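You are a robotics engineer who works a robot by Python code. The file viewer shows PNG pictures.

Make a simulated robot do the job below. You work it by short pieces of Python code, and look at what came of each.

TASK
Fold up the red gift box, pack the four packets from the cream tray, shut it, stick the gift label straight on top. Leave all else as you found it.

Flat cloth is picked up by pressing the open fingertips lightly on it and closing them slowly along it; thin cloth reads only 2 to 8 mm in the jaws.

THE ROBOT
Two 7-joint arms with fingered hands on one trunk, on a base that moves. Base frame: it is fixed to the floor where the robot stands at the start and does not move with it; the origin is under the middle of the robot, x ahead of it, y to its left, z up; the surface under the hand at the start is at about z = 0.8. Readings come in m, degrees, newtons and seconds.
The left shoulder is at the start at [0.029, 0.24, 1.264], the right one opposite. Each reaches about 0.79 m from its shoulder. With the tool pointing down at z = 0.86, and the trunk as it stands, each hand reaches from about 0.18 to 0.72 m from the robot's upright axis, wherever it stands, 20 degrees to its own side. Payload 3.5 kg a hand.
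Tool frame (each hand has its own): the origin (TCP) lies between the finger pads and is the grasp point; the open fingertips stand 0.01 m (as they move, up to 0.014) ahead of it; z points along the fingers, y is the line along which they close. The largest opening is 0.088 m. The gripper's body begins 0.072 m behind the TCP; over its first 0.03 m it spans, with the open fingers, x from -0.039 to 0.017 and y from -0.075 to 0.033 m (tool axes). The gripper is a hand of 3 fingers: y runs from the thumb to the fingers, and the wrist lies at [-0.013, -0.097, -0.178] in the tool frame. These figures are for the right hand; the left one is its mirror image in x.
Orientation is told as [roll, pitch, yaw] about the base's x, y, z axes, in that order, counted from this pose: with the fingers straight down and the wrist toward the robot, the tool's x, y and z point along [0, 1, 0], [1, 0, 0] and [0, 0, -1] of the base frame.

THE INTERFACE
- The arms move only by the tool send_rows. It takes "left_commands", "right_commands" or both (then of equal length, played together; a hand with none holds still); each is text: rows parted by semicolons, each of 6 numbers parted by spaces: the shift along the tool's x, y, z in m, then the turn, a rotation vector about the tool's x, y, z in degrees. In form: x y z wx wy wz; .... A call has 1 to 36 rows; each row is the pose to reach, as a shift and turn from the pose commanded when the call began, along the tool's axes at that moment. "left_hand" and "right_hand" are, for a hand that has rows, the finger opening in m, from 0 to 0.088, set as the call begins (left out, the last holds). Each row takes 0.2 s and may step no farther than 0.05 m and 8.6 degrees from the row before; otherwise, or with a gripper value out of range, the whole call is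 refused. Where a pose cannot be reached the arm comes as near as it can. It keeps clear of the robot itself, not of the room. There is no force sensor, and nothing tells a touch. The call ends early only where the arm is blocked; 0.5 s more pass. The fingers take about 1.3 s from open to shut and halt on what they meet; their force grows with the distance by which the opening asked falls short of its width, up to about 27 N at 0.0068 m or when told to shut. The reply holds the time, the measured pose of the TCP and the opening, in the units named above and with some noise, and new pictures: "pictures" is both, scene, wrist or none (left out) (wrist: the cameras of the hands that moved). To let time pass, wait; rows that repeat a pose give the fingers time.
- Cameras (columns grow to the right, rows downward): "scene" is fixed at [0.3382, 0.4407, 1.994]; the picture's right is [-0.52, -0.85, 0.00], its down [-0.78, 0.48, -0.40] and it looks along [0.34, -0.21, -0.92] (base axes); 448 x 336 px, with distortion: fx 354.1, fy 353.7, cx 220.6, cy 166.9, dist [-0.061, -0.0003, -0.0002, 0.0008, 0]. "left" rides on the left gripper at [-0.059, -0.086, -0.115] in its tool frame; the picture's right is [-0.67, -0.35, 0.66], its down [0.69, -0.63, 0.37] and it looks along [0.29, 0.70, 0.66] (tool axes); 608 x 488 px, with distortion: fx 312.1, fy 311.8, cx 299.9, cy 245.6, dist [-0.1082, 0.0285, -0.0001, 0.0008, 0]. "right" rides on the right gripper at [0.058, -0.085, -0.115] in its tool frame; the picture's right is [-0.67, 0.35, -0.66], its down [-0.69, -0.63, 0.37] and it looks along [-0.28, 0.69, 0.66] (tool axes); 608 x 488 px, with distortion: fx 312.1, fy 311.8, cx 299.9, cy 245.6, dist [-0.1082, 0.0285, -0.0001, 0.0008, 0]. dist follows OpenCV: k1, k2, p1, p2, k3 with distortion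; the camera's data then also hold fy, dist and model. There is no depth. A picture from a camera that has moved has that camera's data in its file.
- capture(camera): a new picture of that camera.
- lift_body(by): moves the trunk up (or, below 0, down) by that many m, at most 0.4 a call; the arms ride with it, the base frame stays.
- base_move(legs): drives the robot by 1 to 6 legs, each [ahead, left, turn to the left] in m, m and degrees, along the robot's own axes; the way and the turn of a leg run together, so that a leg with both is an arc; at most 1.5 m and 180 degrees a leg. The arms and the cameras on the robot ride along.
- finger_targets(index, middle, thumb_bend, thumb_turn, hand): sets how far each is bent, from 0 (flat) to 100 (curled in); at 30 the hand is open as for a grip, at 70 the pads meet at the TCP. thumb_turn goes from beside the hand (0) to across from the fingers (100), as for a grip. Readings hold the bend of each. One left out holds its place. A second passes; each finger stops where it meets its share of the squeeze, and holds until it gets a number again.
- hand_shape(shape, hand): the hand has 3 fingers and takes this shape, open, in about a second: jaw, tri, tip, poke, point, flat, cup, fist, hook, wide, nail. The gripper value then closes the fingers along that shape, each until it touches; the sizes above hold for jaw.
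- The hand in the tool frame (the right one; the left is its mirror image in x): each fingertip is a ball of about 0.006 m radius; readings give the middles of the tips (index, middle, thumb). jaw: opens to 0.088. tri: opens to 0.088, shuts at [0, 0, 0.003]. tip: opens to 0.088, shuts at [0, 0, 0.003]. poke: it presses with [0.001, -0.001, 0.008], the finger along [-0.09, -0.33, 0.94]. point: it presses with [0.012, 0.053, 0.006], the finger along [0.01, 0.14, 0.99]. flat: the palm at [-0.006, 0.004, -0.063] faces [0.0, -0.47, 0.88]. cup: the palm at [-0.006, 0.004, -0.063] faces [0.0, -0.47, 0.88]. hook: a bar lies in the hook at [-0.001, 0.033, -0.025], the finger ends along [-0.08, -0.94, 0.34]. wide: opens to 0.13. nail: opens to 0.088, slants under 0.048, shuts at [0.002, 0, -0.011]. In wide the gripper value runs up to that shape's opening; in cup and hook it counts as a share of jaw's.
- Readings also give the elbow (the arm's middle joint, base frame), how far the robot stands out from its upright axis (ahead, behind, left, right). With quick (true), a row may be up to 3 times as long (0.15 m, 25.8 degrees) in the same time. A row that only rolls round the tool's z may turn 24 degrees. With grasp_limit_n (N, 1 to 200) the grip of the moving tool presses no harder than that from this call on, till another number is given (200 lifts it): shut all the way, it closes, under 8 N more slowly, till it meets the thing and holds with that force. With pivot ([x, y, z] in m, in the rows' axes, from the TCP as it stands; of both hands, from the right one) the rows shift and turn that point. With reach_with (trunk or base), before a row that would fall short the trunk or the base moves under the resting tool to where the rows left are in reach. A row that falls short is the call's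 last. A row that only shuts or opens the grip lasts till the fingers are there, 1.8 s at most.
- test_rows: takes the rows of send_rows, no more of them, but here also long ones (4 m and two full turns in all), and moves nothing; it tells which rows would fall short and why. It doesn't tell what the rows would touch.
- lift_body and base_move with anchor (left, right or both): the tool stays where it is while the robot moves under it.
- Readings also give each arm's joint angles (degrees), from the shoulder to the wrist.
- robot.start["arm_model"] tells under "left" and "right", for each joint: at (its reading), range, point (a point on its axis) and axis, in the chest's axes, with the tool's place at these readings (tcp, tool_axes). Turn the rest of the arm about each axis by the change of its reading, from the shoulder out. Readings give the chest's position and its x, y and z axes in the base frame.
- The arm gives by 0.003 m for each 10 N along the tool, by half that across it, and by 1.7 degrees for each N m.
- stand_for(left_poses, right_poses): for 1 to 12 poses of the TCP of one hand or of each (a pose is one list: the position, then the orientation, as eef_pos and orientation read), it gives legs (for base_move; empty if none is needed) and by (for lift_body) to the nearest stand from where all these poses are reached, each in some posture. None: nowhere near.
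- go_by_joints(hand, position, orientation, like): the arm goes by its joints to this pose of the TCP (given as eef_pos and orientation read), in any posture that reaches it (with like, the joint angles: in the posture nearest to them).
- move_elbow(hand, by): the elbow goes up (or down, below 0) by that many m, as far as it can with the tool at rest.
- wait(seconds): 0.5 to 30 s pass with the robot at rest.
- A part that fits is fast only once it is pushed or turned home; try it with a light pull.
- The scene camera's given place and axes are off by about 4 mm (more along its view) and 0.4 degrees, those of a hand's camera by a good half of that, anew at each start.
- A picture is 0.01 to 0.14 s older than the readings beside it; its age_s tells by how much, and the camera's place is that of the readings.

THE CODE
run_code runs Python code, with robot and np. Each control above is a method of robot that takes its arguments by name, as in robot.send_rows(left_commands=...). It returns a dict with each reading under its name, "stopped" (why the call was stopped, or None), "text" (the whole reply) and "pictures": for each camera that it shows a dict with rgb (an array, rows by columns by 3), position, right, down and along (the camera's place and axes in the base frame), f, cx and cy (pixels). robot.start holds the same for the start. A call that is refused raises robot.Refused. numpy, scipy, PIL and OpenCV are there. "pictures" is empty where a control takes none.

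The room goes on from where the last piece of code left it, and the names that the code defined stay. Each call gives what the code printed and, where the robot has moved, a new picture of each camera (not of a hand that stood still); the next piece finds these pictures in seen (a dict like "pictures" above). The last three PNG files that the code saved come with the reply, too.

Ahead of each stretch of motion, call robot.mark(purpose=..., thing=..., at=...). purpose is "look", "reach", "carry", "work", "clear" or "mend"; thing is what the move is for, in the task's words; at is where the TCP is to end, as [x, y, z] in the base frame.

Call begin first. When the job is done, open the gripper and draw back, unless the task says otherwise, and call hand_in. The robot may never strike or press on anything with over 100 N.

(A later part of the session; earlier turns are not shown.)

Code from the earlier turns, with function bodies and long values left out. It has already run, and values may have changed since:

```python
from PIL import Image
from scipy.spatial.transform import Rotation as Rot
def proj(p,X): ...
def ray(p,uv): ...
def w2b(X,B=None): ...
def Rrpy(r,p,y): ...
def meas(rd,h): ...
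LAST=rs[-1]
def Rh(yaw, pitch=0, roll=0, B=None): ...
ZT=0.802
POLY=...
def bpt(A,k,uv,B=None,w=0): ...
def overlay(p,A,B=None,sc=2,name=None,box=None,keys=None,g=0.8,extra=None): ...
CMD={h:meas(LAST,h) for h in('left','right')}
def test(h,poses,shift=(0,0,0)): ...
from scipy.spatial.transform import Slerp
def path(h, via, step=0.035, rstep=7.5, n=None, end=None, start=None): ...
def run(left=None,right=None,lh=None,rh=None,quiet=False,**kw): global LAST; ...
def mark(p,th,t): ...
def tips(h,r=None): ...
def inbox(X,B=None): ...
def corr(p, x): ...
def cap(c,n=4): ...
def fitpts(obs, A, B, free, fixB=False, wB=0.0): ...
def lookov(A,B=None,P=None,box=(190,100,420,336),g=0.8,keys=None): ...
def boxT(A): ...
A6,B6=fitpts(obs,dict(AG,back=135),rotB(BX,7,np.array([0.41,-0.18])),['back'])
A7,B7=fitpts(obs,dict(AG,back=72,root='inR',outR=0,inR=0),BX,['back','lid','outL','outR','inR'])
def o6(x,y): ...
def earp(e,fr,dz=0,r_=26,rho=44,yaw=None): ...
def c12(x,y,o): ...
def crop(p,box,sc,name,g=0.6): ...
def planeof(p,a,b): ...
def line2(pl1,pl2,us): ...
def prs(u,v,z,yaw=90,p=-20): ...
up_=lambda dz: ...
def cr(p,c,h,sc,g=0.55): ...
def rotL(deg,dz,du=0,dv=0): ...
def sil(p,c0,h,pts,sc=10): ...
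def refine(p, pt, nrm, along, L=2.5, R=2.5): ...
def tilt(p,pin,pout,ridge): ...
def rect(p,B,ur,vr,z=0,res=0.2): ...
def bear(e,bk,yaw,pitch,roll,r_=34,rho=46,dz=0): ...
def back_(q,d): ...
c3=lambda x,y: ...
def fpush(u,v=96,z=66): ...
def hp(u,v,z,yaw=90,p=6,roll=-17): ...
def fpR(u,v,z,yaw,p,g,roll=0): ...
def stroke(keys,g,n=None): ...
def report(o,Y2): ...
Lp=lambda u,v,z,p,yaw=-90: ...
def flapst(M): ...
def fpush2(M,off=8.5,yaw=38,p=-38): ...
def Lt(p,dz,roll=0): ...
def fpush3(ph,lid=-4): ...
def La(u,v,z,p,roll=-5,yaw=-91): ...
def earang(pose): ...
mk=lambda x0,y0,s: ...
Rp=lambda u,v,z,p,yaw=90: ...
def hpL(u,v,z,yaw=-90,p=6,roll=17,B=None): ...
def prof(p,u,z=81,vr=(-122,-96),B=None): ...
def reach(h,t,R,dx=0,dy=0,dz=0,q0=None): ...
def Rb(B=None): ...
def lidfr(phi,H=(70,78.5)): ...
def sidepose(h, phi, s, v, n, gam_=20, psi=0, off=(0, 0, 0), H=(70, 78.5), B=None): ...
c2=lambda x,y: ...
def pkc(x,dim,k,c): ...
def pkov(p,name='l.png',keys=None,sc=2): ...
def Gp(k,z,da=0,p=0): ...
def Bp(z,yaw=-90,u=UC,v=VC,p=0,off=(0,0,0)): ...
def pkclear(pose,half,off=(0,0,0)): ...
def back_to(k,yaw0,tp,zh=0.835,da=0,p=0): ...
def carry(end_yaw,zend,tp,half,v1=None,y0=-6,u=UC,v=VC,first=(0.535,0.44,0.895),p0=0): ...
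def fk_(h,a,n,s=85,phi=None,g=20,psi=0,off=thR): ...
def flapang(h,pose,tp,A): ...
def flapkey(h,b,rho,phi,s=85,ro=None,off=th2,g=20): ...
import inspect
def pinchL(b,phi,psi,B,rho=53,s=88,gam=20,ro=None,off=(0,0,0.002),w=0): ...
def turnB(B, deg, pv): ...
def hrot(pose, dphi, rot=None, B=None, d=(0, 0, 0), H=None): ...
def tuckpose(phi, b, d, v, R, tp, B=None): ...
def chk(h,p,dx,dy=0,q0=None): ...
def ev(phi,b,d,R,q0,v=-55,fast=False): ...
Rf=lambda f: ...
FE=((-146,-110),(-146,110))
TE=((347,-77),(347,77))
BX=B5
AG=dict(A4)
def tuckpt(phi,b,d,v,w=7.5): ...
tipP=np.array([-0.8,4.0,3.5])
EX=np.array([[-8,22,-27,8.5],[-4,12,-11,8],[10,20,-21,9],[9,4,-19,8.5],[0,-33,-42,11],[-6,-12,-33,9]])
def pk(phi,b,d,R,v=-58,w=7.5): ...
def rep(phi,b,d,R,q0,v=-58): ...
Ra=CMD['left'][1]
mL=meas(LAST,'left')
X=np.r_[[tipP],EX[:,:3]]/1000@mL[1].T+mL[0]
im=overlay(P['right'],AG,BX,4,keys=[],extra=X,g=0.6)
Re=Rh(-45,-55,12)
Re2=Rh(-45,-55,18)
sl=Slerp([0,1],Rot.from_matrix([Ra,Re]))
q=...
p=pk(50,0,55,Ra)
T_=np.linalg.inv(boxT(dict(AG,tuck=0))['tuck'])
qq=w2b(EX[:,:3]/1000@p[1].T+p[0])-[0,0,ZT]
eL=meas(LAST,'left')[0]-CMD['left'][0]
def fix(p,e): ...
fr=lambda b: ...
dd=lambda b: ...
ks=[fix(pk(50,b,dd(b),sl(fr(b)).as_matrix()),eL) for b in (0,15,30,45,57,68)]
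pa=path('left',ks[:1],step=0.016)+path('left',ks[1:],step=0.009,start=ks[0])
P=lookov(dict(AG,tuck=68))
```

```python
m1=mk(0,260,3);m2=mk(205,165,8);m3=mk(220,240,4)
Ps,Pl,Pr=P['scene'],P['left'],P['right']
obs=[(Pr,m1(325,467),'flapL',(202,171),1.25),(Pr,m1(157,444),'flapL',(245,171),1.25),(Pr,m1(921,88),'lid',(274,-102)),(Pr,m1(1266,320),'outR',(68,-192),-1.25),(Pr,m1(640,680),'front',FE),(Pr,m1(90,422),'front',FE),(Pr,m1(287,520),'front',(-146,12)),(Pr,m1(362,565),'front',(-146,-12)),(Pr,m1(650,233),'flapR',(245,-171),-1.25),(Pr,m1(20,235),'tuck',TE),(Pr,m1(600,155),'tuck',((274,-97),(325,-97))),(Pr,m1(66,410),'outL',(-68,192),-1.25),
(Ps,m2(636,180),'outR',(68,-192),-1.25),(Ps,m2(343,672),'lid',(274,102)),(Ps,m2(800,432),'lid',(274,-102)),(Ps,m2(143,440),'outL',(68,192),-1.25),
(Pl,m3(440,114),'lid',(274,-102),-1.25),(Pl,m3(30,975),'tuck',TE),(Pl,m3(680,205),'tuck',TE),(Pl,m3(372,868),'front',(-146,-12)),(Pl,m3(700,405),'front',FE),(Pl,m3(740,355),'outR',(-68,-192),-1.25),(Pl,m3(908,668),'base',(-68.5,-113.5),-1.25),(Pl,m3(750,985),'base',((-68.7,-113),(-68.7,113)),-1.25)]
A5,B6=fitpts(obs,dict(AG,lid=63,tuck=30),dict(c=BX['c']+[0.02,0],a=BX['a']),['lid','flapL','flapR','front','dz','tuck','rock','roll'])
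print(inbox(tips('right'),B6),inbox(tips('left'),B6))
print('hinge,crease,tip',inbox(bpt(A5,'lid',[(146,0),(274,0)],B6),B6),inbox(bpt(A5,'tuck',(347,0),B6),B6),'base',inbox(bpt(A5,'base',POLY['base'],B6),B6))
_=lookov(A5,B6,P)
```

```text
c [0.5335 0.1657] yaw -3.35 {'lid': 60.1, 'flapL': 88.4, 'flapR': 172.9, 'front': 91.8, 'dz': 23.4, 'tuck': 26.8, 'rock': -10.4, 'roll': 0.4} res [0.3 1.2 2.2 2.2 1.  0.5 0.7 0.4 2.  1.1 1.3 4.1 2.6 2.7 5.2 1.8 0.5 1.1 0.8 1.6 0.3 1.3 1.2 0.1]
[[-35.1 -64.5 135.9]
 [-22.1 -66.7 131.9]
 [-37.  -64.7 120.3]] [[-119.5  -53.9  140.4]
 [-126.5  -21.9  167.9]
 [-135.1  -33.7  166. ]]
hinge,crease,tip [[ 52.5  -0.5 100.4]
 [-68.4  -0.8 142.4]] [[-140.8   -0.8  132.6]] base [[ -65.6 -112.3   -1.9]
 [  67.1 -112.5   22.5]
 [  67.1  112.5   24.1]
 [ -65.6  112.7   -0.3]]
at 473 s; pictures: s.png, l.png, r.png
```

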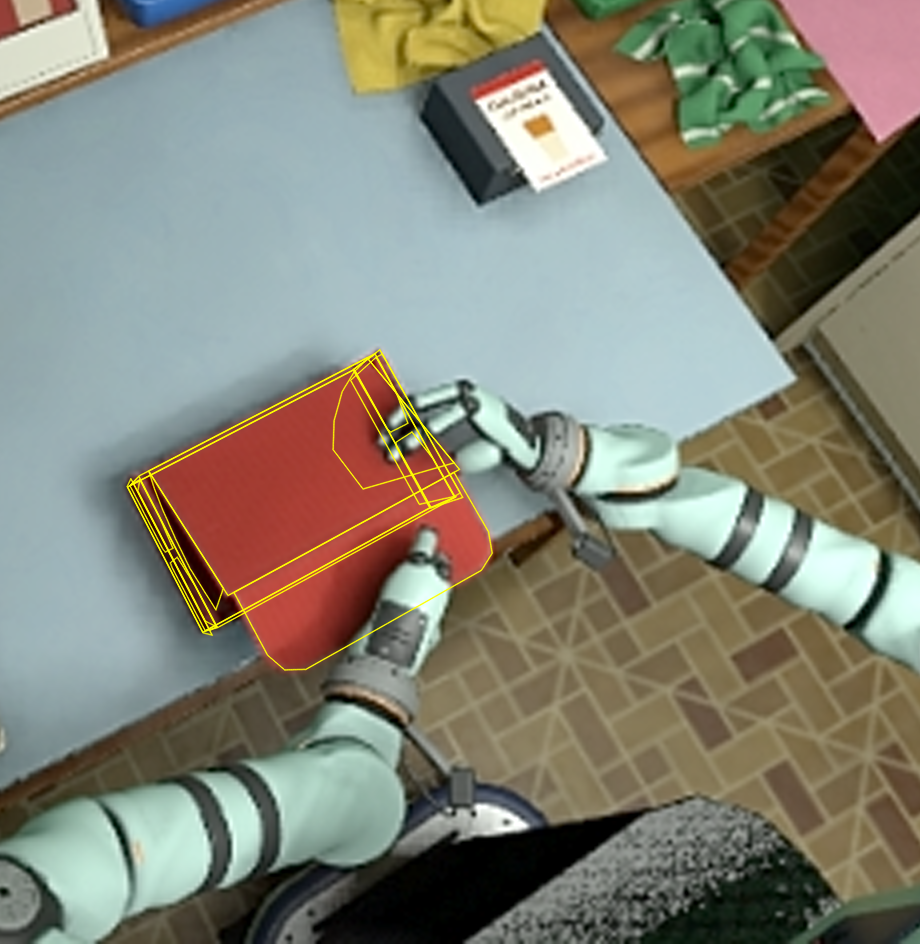

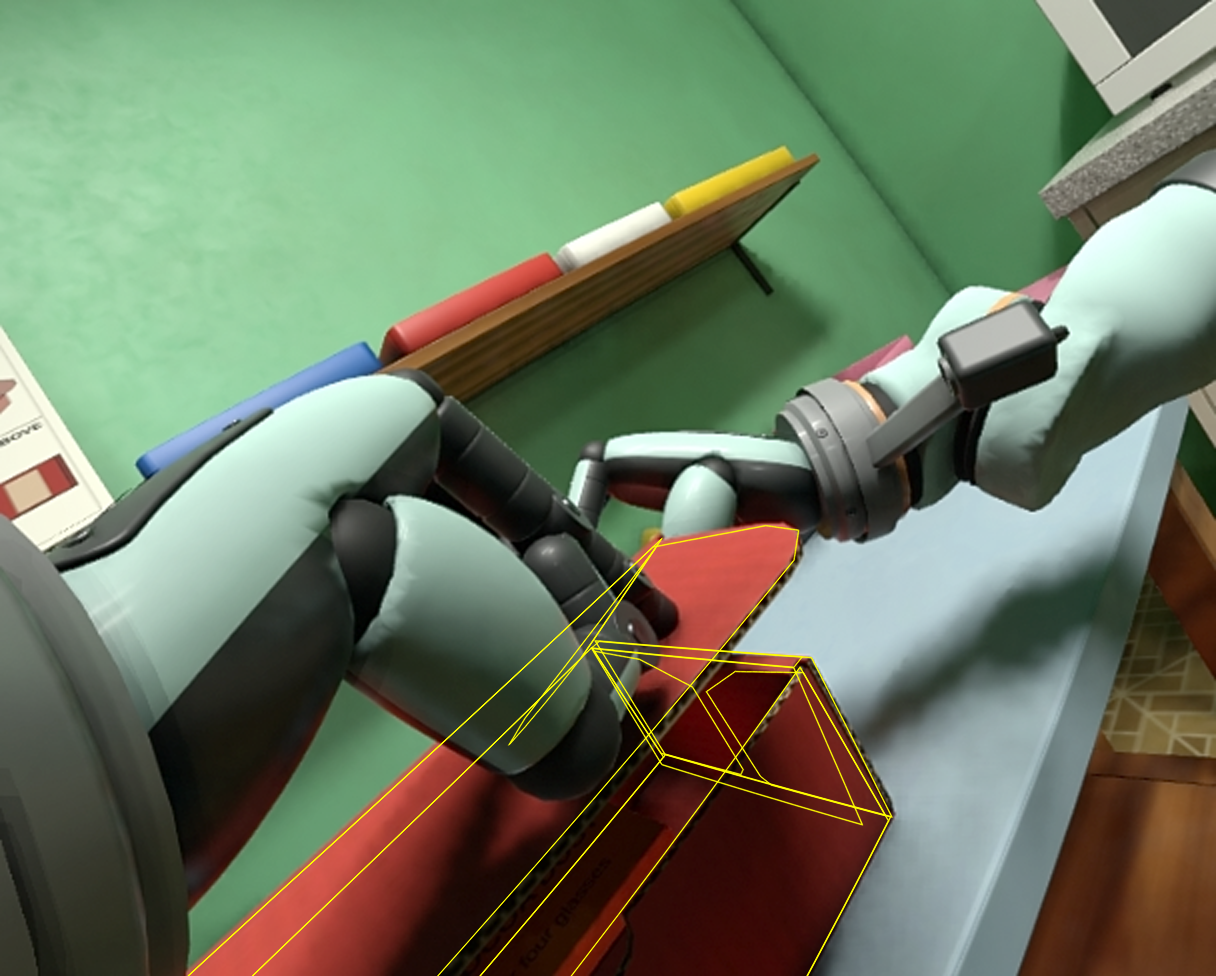

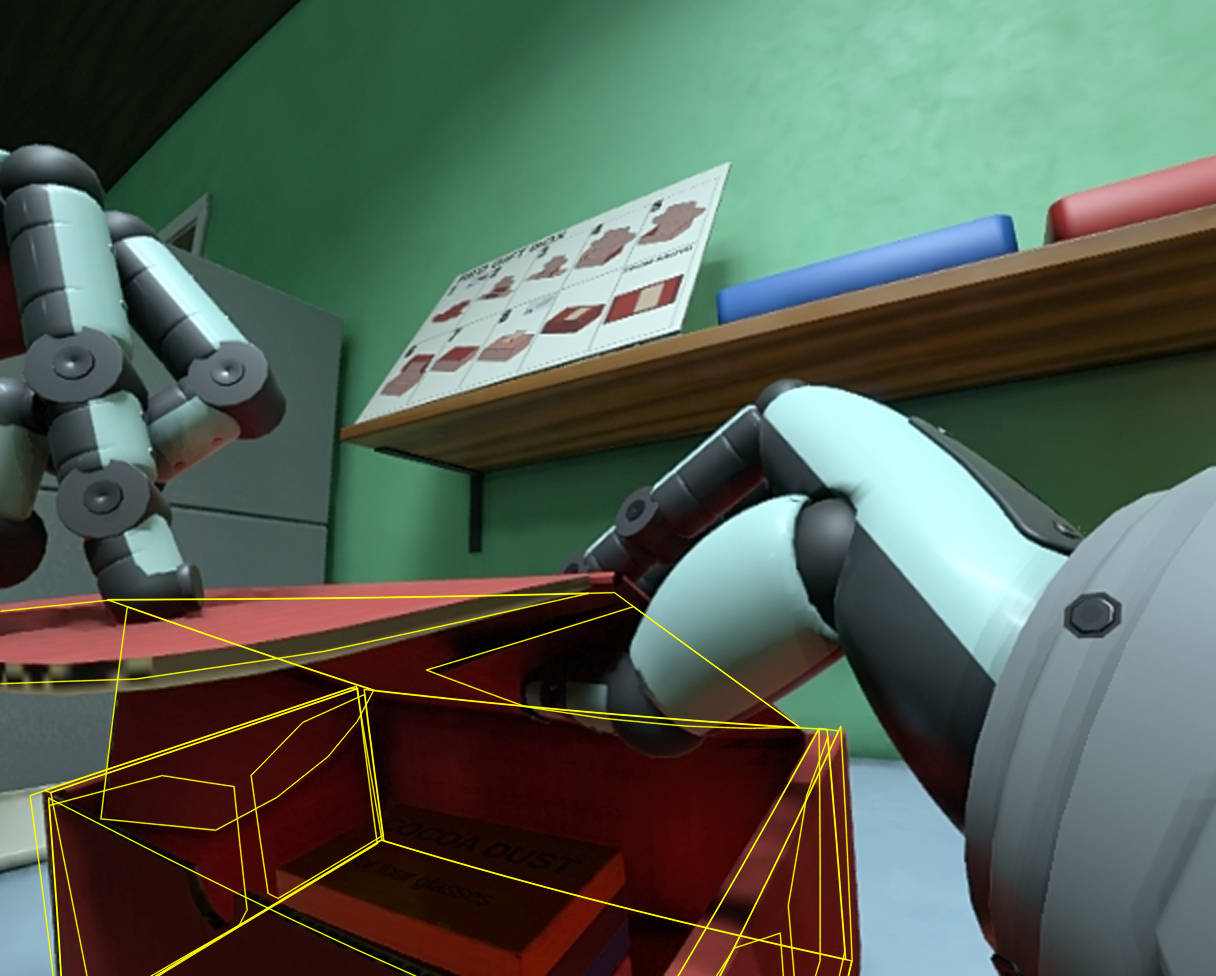

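```python
BX=B6;AG=dict(A5)
pL=CMD['left']
pa=[(pL[0]+Rb()@np.array(d)/1000,pL[1]) for d in ((3,0,-2),(6,0,-4.5),(9,0,-7.5),(11.5,0,-11))]
mark('mend','tuck flap of the lid',pa[-1][0])
r=run(left=pa)
print(inbox(tips('left')),inbox(tips('right')),LAST['right_fingertips'])
P=lookov(AG)
```

```text
{"left joints allow a turn about the tool's z of": [160.0, -240.0]}
left pos [0.4276 0.1229 0.9339] box [-103.2  -48.9  131.9] rpy [-12.3, -42.3, -44.7] err mm [ 0.9 -0.4  1.2] deg [-0.1 -0.1 -0.4] gap 0.0 bend [71.0, 93.0, 100.0, 100.0]
   tips [[-2.7, 0.7, 1.3], [8.2, -3.1, -39.0], [-5.5, -3.4, -33.7]] q [83.1, 40.4, -111.5, 117.3, 120.6, 59.1, -60.2]
[[-104.4  -51.8  131.9]
 [-112.5  -19.   156.7]
 [-121.1  -30.8  154.8]] [[-32.7 -65.1 137.6]
 [-20.7 -67.7 132.4]
 [-36.5 -66.5 122. ]] [[0.004, -0.007, -0.0005], [-0.0085, -0.0029, 0.0016], [-0.0036, -0.0211, 0.0007]]
at 474 s; pictures: scene, left, s.png, l.png, r.png
```

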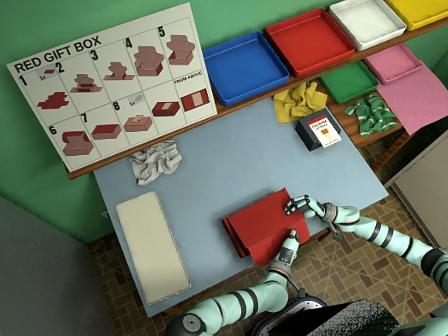

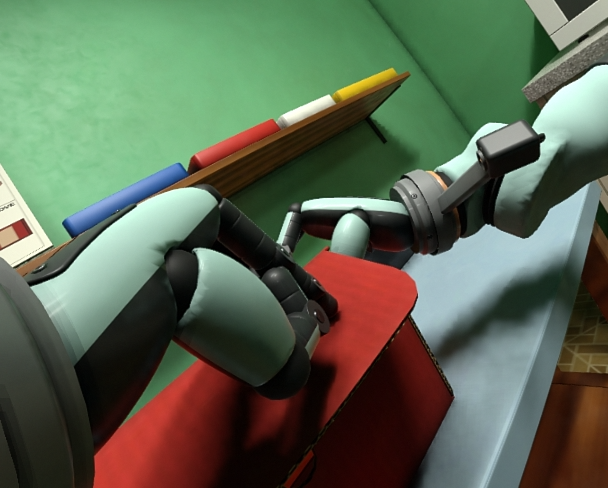

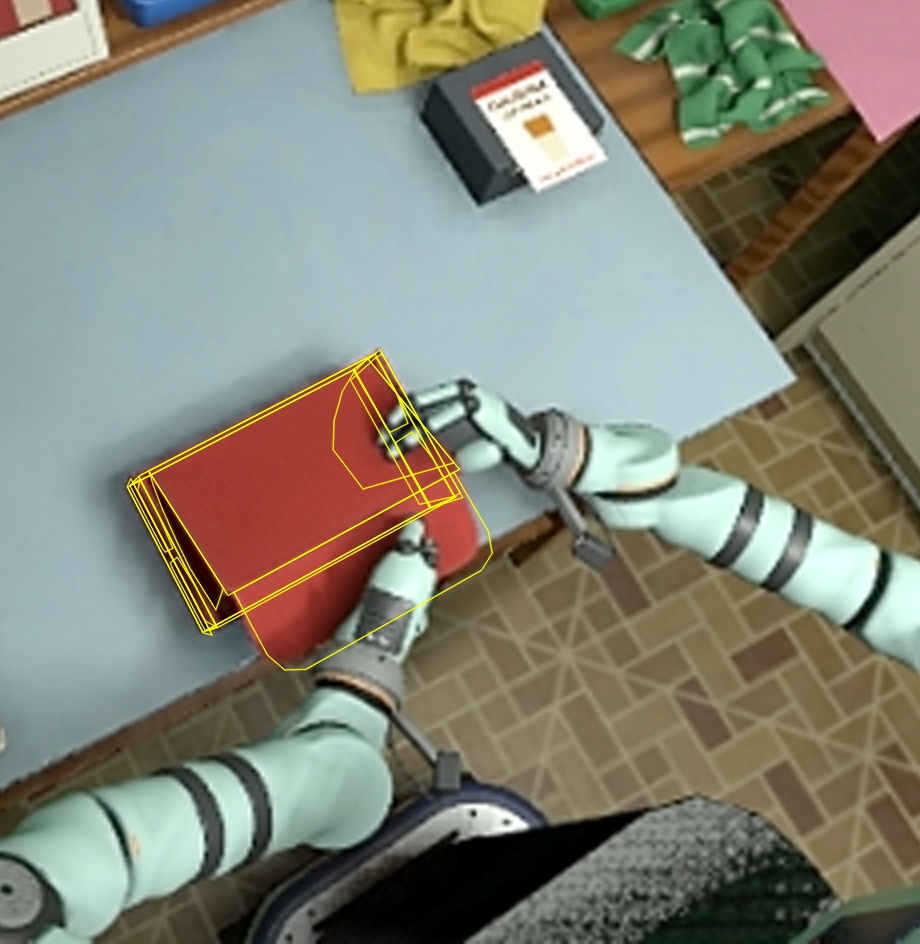

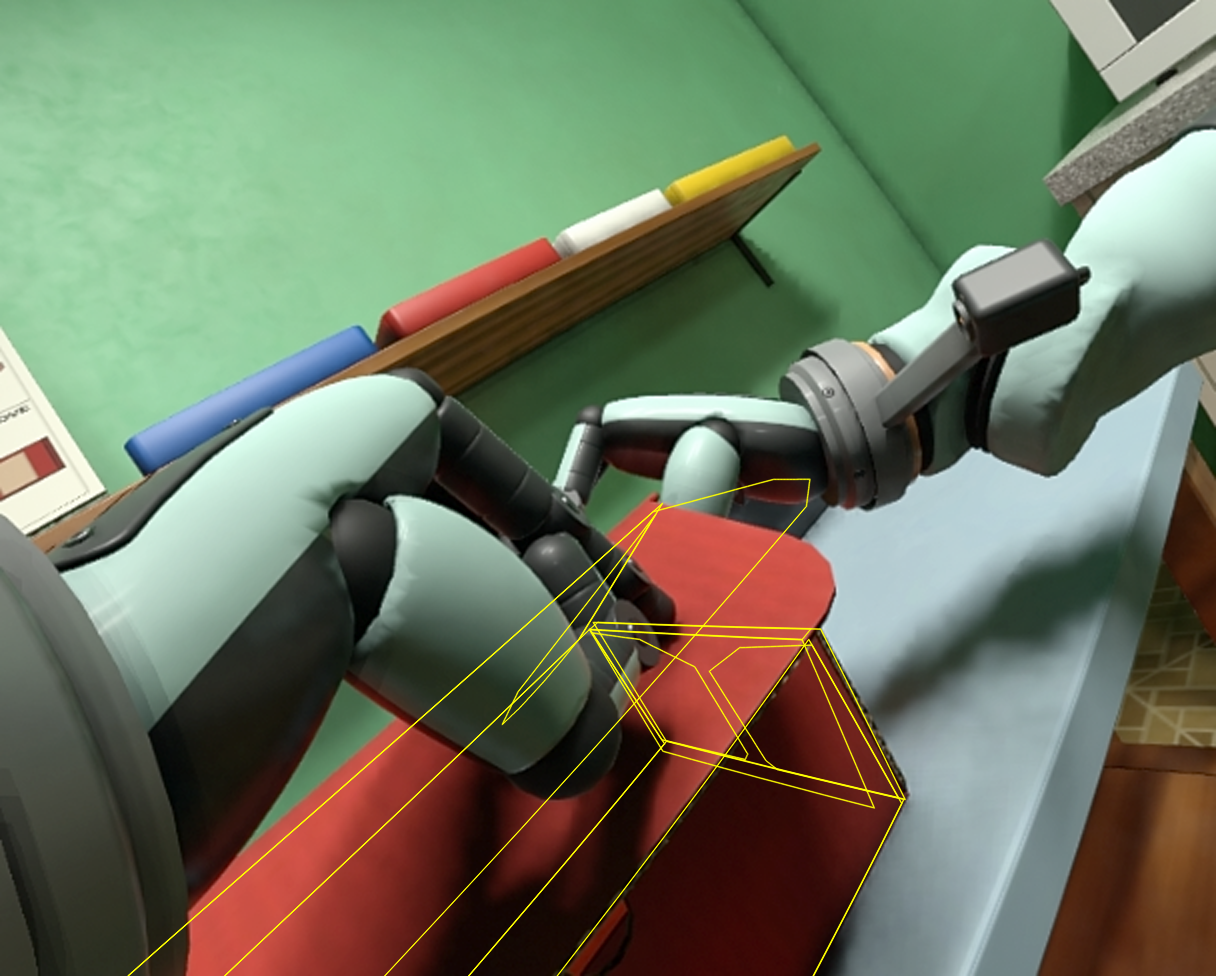

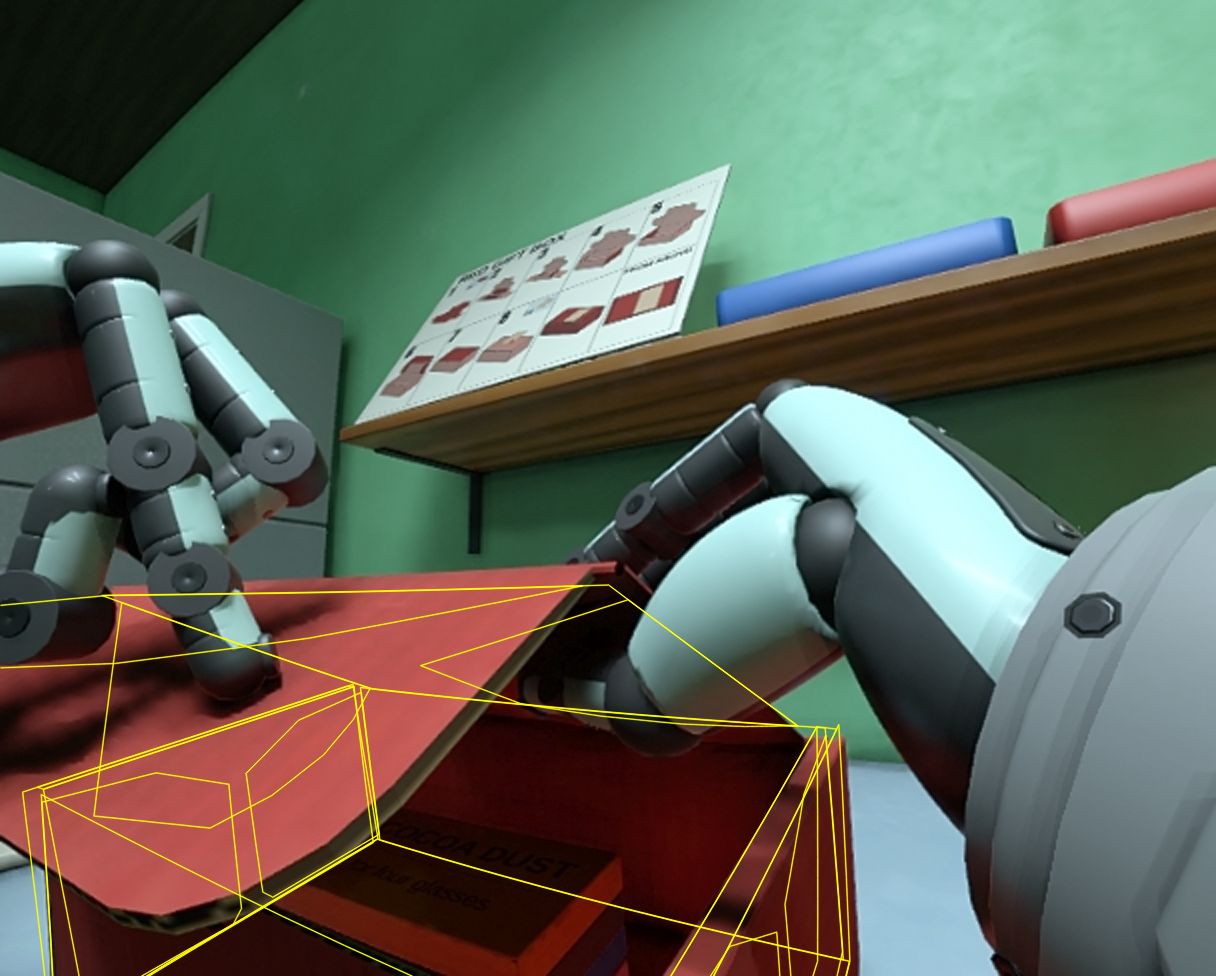

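```python
crop(P['right'],(0,260,440,488),3,'c1.png',0.5)
crop(P['left'],(220,220,500,488),4,'c3.png',0.6)
```

```text
at 474 s; pictures: c1.png, c3.png
```

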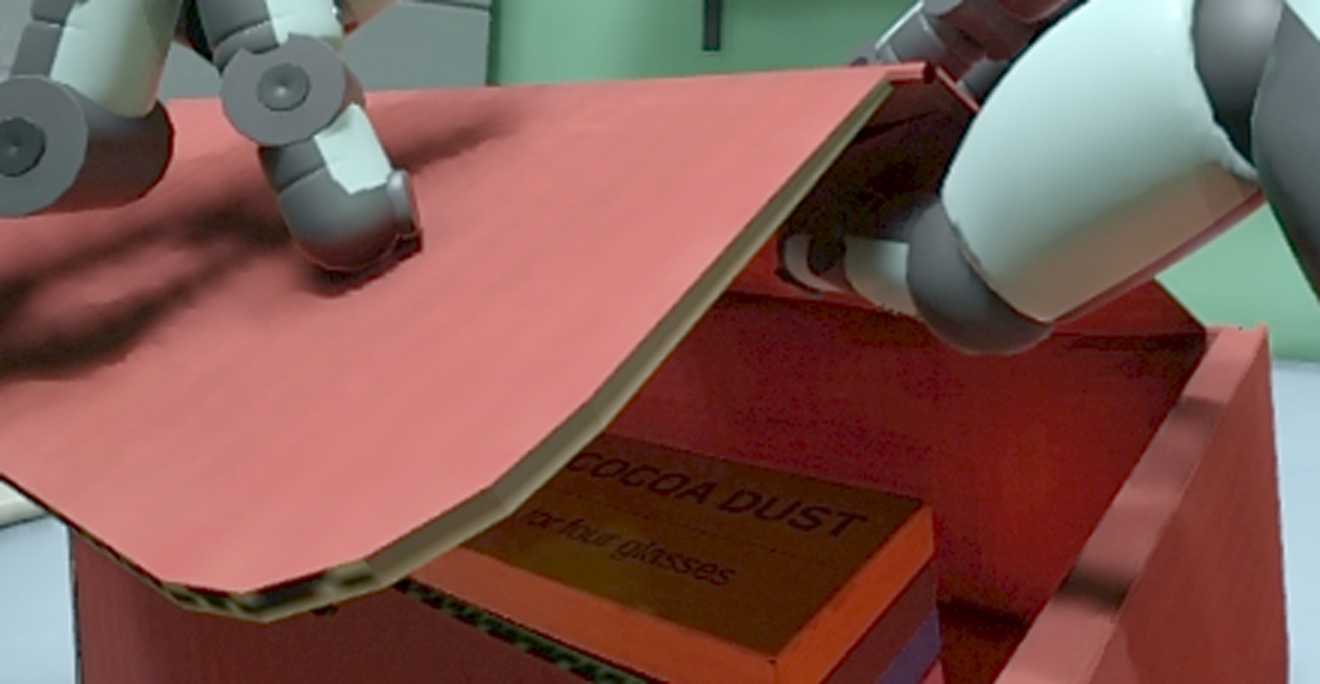

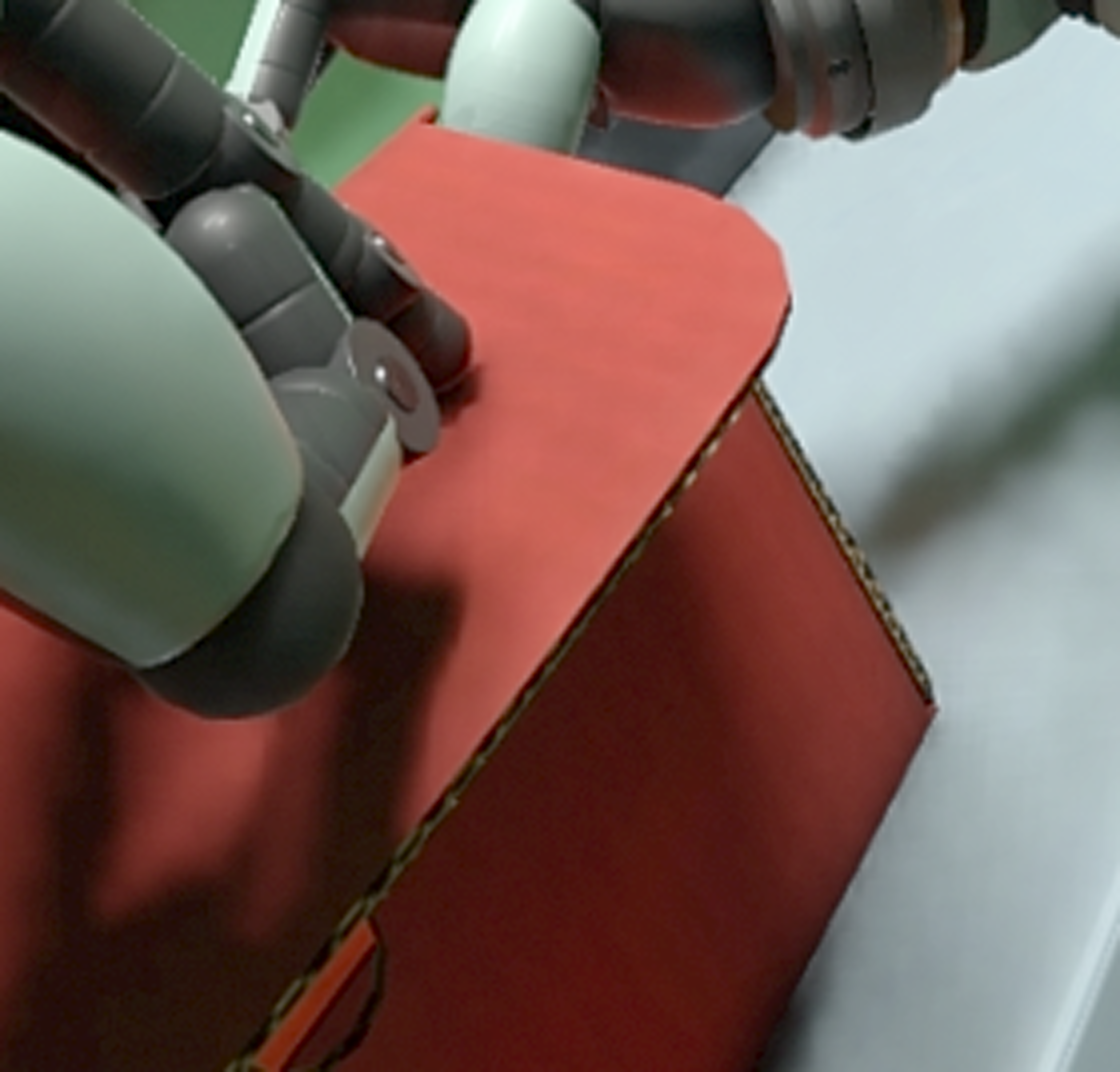

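```python
m1=mk(0,260,3);m3=mk(220,220,4)
Ps,Pl,Pr=P['scene'],P['left'],P['right']
SE=((274,-97),(325,-97));CR=((274,-97),(274,97))
obs=[(Pr,m1(922,72),'lid',(274,-102)),(Pr,m1(1266,326),'outR',(68,-192),-1.25),(Pr,m1(630,680),'front',FE),(Pr,m1(420,590),'front',FE),(Pr,m1(150,580),'tuck',TE,-1.25),(Pr,m1(5,475),'tuck',TE,-1.25),(Pr,m1(750,240),'tuck',SE),(Pr,m1(610,400),'tuck',SE),(Pr,m1(400,90),'lid',CR,-1.25),(Pr,m1(1010,680),'spR',((-64,-198),(64,-198)),-1.25),(Pr,m1(1288,670),'outR',((68,-112.5),(68,-192)),-1.25),(Pr,m1(80,670),'outL',((-68,112.5),(-68,192)),-1.25),
(Pl,m3(432,108),'lid',(274,-102),-1.25),(Pl,m3(235,1062),'tuck',TE,-1.25),(Pl,m3(660,502),'tuck',TE,-1.25),(Pl,m3(600,160),'tuck',SE,-1.25),(Pl,m3(372,915),'front',(-146,-12)),(Pl,m3(936,710),'base',(-68.5,-113.5),-1.25),(Pl,m3(755,1065),'base',((-68.7,-113),(-68.7,113)),-1.25),(Pl,m3(770,385),'outR',((-68,-112.5),(-68,-192)),-1.25)]
A6,B7=fitpts(obs,dict(AG,tuck=52),BX,['lid','dz','tuck','rock','roll'])
def state(A,B):
    hc=inbox(bpt(A,'lid',[(146,-55),(274,-55)],B),B);tp_=inbox(bpt(A,'tuck',(347,-55),B),B)[0];fw=inbox(bpt(A,'front',(-146,-55),B),B)[0]
    T_=np.linalg.inv(boxT(A)['tuck']);qq=w2b(tips('left'),B)-[0,0,ZT];l=((qq@T_[:3,:3].T+T_[:3,3])*1000)[0]
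    print('hinge',hc[0],'crease',hc[1],'tip',tp_,'front top',fw,'phi_w',round(np.degrees(np.arctan2(hc[0][0]-hc[1][0],hc[1][2]-hc[0][2])),1));print('finger',inbox(tips('left'),B)[0],'d,v,w',(l-[274,0,0]).round(1),'R tips',inbox(tips('right'),B).tolist())
    print('base z',inbox(bpt(A,'base',POLY['base'],B),B)[:,2])
state(A6,B7)
```

```text
Traceback (most recent call last):
  File "code365", line 6, in <module>
    A6,B7=fitpts(obs,dict(AG,tuck=52),BX,['lid','dz','tuck','rock','roll'])
          ~~~~~~^^^^^^^^^^^^^^^^^^^^^^^^^^^^^^^^^^^^^^^^^^^^^^^^^^^^^^^^^^^
  File "code19", line 39, in fitpts
    s=least_squares(f,np.zeros(3+len(free)),loss='soft_l1',f_scale=1.5);AA,BB=unpack(s.x)
  File "code19", line 33, in f
    X=bpt(AA,k,uv,BB,w);d=ray(p,px)[0];c=p['position']
                          ~~~^^^^^^
  File "code2", line 23, in ray
    d=np.c_[q,np.ones(len(q))]@CR(p)
                               ~~^^^
TypeError: 'tuple' object is not callable
at 474 s; pictures: none, as the robot has not moved
```

```python
CRZ=CR
def CR(p): return np.array([p['right'],p['down'],p['along']])
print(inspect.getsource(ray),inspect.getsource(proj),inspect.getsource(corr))
A6,B7=fitpts(obs,dict(AG,tuck=52),BX,['lid','dz','tuck','rock','roll'])
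def state(A,B):
    hc=inbox(bpt(A,'lid',[(146,-55),(274,-55)],B),B);tp_=inbox(bpt(A,'tuck',(347,-55),B),B)[0];fw=inbox(bpt(A,'front',(-146,-55),B),B)[0]
    T_=np.linalg.inv(boxT(A)['tuck']);qq=w2b(tips('left'),B)-[0,0,ZT];l=((qq@T_[:3,:3].T+T_[:3,3])*1000)[0]
    print('hinge',hc[0],'crease',hc[1],'tip',tp_,'front top',fw,'phi_w',round(np.degrees(np.arctan2(hc[0][0]-hc[1][0],hc[1][2]-hc[0][2])),1));print('finger',inbox(tips('left'),B)[0],'d,v,w',(l-[274,0,0]).round(1),'R tips',inbox(tips('right'),B).tolist())
    print('base z',inbox(bpt(A,'base',POLY['base'],B),B)[:,2])
state(A6,B7)
_=lookov(A6,B7,P)
```

```text
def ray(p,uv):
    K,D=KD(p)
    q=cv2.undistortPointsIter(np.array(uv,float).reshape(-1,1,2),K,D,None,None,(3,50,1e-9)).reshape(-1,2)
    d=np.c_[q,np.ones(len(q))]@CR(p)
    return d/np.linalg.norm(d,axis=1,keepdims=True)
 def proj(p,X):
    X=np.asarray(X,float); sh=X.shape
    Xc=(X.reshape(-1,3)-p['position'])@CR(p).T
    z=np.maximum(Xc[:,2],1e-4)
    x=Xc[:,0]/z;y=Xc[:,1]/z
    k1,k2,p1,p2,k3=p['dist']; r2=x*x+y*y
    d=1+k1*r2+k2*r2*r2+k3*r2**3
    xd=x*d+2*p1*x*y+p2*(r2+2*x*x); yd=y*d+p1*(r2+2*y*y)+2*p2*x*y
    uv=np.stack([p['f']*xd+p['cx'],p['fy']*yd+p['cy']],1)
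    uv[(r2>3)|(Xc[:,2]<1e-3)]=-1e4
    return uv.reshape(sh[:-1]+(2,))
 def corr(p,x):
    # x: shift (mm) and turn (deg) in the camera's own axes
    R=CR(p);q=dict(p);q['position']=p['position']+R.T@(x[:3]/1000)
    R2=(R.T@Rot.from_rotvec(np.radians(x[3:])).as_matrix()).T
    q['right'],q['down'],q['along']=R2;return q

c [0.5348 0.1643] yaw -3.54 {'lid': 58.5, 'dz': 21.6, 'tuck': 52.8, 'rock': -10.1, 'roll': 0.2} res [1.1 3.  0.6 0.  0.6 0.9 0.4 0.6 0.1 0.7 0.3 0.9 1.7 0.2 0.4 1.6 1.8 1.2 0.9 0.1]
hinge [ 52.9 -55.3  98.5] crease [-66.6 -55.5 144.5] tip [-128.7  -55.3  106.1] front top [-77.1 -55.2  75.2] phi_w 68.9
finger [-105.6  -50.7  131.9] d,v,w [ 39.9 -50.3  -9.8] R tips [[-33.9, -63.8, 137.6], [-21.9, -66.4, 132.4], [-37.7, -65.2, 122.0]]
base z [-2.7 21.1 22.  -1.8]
at 474 s; pictures: s.png, l.png, r.png
```

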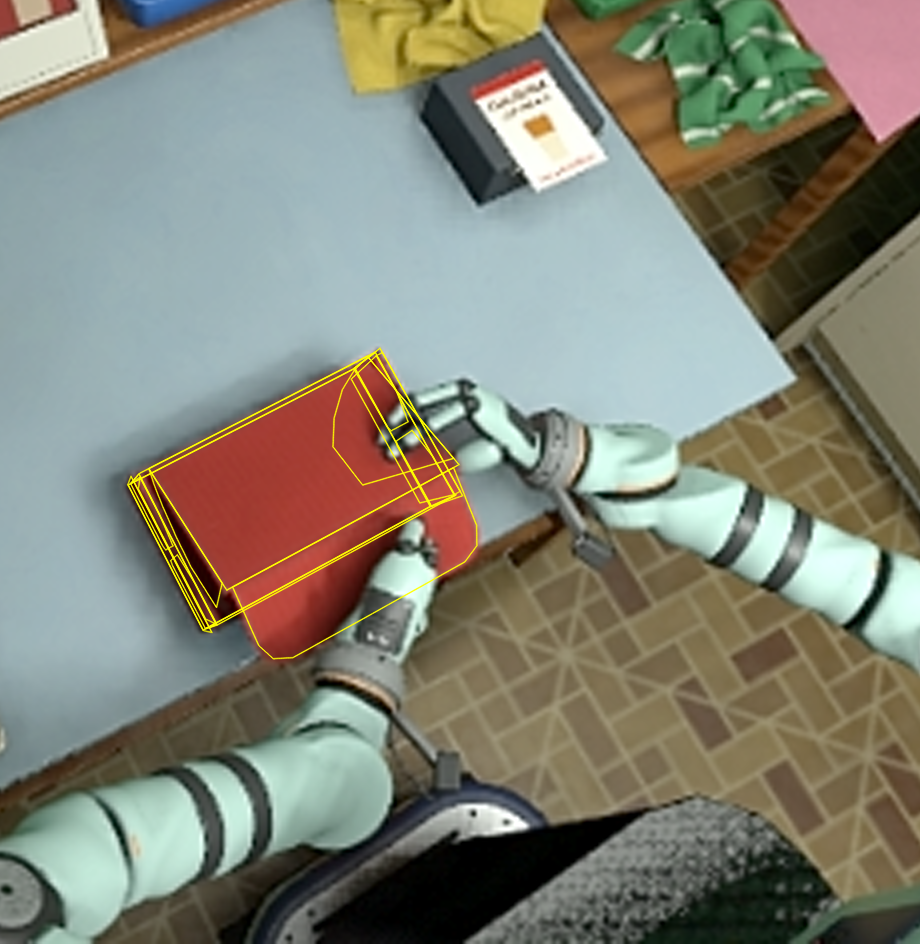

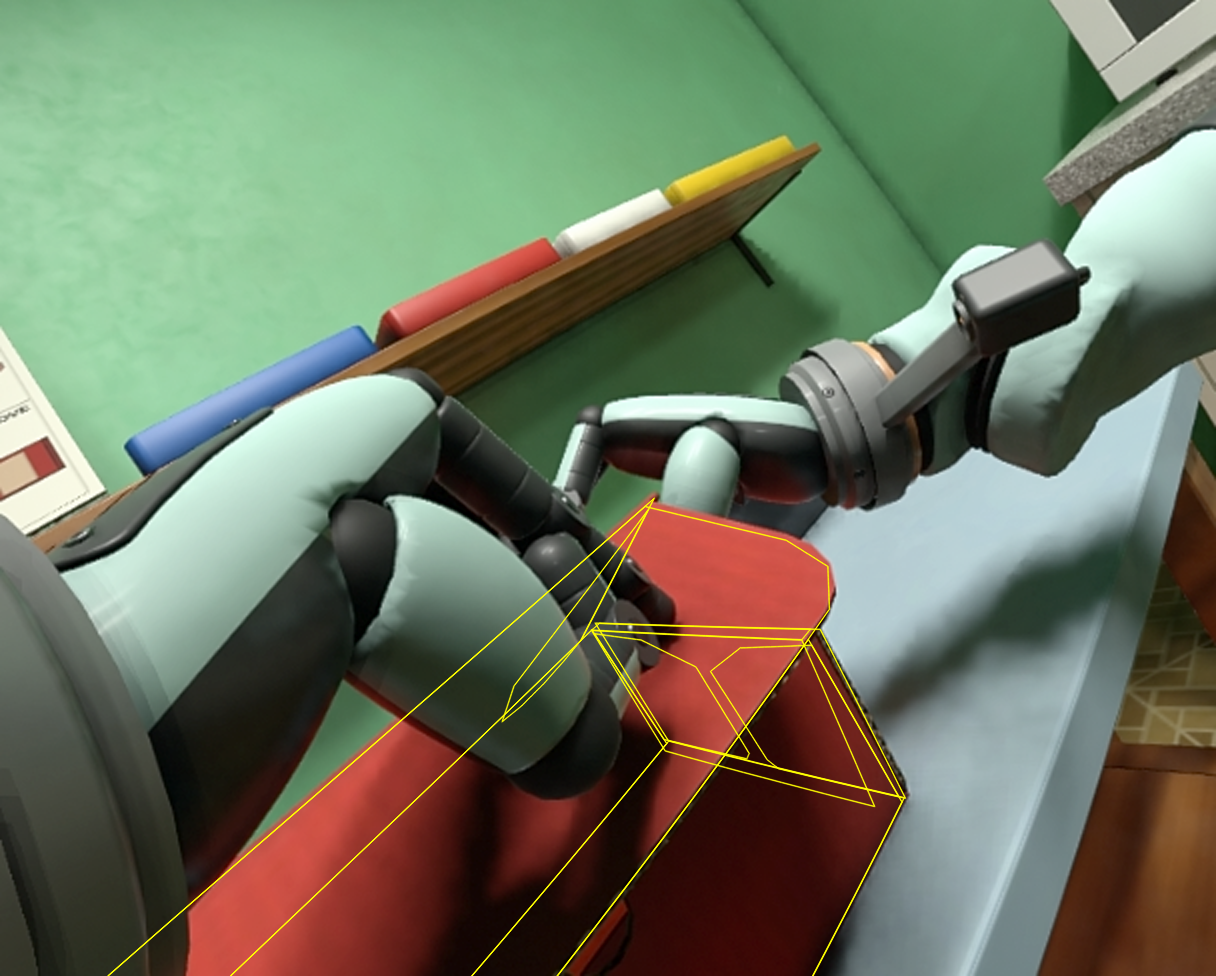

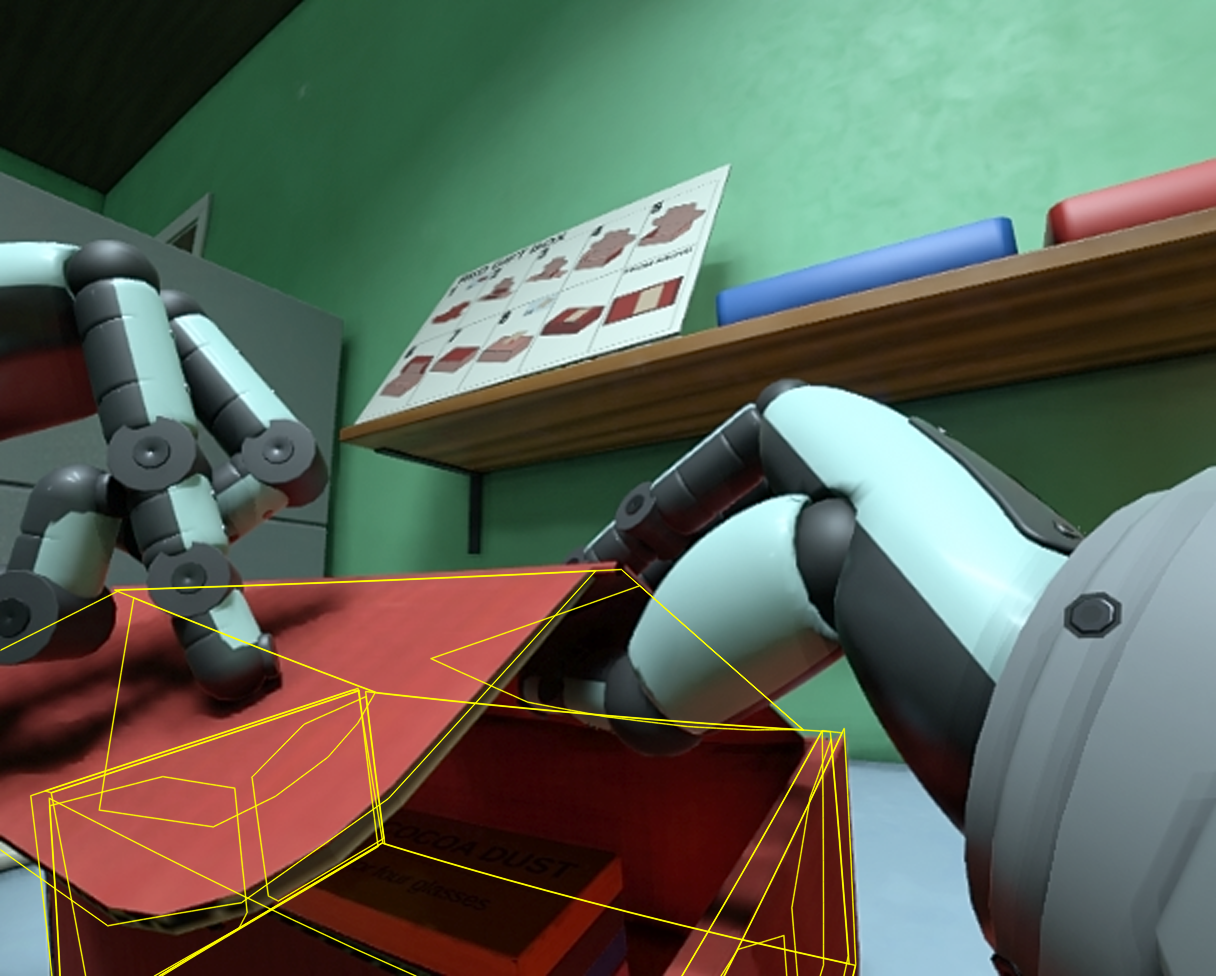

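```python
BX=B7;AG=dict(A6)
mR=meas(LAST,'right');pr_=P['right']
def toolpt(px,xplane):
    d=mR[1].T@ray(pr_,px)[0];c=mR[1].T@(pr_['position']-mR[0]);k=(xplane/1000-c[0])/d[0];return (c+k*d)*1000,k
for xp in (-3,2,7):
    X,k=toolpt(m1(985,288),xp);Xw=mR[1]@X/1000+mR[0];print(xp,X.round(1),'r',round(k*23.5/312*1000*0.97,1),inbox(Xw))
print(LAST['right_fingertips'],inbox(mR[0]))
Pp=np.array([-66.6,0,144.5])-38*lidfr(68.9)[1];print(Pp)
def ball(phw,b,d,rise=(0,0,0),w=9.8,v=-50.7):
    return Pp+np.array(rise)+38*lidfr(phw)[1]+d*lidfr(phw+b)[1]+w*lidfr(phw+b)[2]+[0,v,0]
print(ball(68.9,52.8,39.9))
for phw,b,rise in ((69,80,5),(61,100,8),(60,111,8)):
    cr=Pp+[0,0,rise]+38*lidfr(phw)[1];print(phw,b,'crease',cr.round(1),'tip',(cr+73*lidfr(phw+b)[1]).round(1),'hinge',(cr-128*lidfr(phw)[1]).round(1))
```

```text
-3 [ -3.  -36.8 -42.9] r 8.0 [ -60.7 -105.5  120.6]
2 [  2.  -41.  -49.1] r 7.3 [ -68.7 -109.4  121.9]
7 [  7.  -45.3 -55.3] r 6.7 [ -76.7 -113.3  123.3]
[[0.004, -0.007, -0.0005], [-0.0085, -0.0029, 0.0016], [-0.0036, -0.0211, 0.0007]] [-26.3 -64.9 140.2]
[-31.1478   0.     130.8201]
[-105.697   -50.7     131.8716]
69 80 crease [-66.6   0.  149.4] tip [-104.2    0.    86.9] hinge [ 52.9   0.  103.6]
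61 100 crease [-64.4   0.  157.2] tip [-88.1   0.   88.2] hinge [47.6  0.  95.2]
60 111 crease [-64.1   0.  157.8] tip [-75.5   0.   85.7] hinge [46.8  0.  93.8]
at 474 s; pictures: none, as the robot has not moved
```

```python
tipN=np.array([-0.0027,0.0007,0.0013])
pL=CMD['left'];pR=CMD['right'];b0=ball(68.9,52.8,39.9);tip0=pL[0]+pL[1]@tipN
sl2=Slerp([0,1],Rot.from_matrix([pL[1],Rrpy(10,-55,-50)]))
keys=[(61,68.5,39,(0.5,0,1.5),0.15),(69,67.7,38.4,(1.7,0,2.8),0.3),(77,66.5,37.7,(3.3,0,4),0.45),(85,64.8,37,(5.5,0,5.2),0.6),(93,62.8,36.2,(7.7,0,6.3),0.75),(100,61,35.5,(9.5,0,7),0.9)]
pl=[];pr=[]
for b,phw,d,ri,f in keys:
    Rr=sl2(f).as_matrix();t_=tip0+Rb()@(ball(phw,b,d,ri)-b0)/1000
    pl.append((t_-Rr@tipN,Rr));pr.append((pR[0]+Rb()@np.array(ri)/1000,pR[1]))
print([inbox(p[0]) for p in pl],test('left',pl),test('right',pr))
mark('work','tuck flap of the lid',pl[-1][0])
r=run(left=pl,right=pr)
print(inbox(tips('left')),inbox(tips('right')),LAST['right_fingertips'])
P={c:cap(c) for c in('scene','left','right')}
crop(P['right'],(0,220,440,488),3,'c1.png',0.5)
crop(P['scene'],(205,165,335,280),8,'c2.png',0.8)
crop(P['left'],(220,200,500,488),4,'c3.png',0.6)
```

```text
[array([-102.1,  -47.5,  127.9]), array([-98. , -47.5, 125.8]), array([-93. , -47.4, 124.5]), array([-87.2, -47.4, 124.2]), array([-81.2, -47.4, 124.6]), array([-76. , -47.4, 125.1])] ['every row is in reach'] ['every row is in reach']
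{"left joints allow a turn about the tool's z of": [140.0, -200.0], "right joints allow a turn about the tool's z of": [120.0, -270.0]}
left pos [0.456  0.1202 0.9273] box [-75.9 -48.8 125.3] rpy [7.2, -53.9, -49.0] err mm [-0.  -1.5  0.2] deg [-0.1  0.  -0.2] gap 0.0 bend [68.0, 93.0, 100.0, 100.0]
   tips [[-1.2, 3.0, 2.2], [8.2, -3.1, -39.0], [-5.5, -3.4, -33.7]] q [75.0, 34.2, -108.5, 110.6, 109.2, 77.7, -80.7]
right pos [0.5125 0.0999 0.9491] box [-18.3 -65.6 147.1] rpy [70.2, -48.0, -4.6] err mm [ 1.3  0.8 -1.1] deg [-0.1 -0.5  0.2] gap 0.0 bend [73.0, 74.0, 55.0, 98.0]
   tips [[4.5, -4.4, 1.8], [-9.1, -5.4, -0.3], [3.8, -18.7, 1.9]] q [17.0, 30.4, -27.7, 93.9, -18.6, 25.8, 80.4]
[[ -74.   -52.1  126.3]
 [ -97.4  -22.4  146.2]
 [-102.8  -35.4  141.8]] [[-23.9 -62.3 146.3]
 [-15.7 -69.  137.4]
 [-32.9 -62.3 135.2]] [[0.0045, -0.0044, 0.0018], [-0.0091, -0.0054, -0.0003], [0.0038, -0.0187, 0.0019]]
at 476 s; pictures: scene, right, left, c1.png, c2.png, c3.png
```

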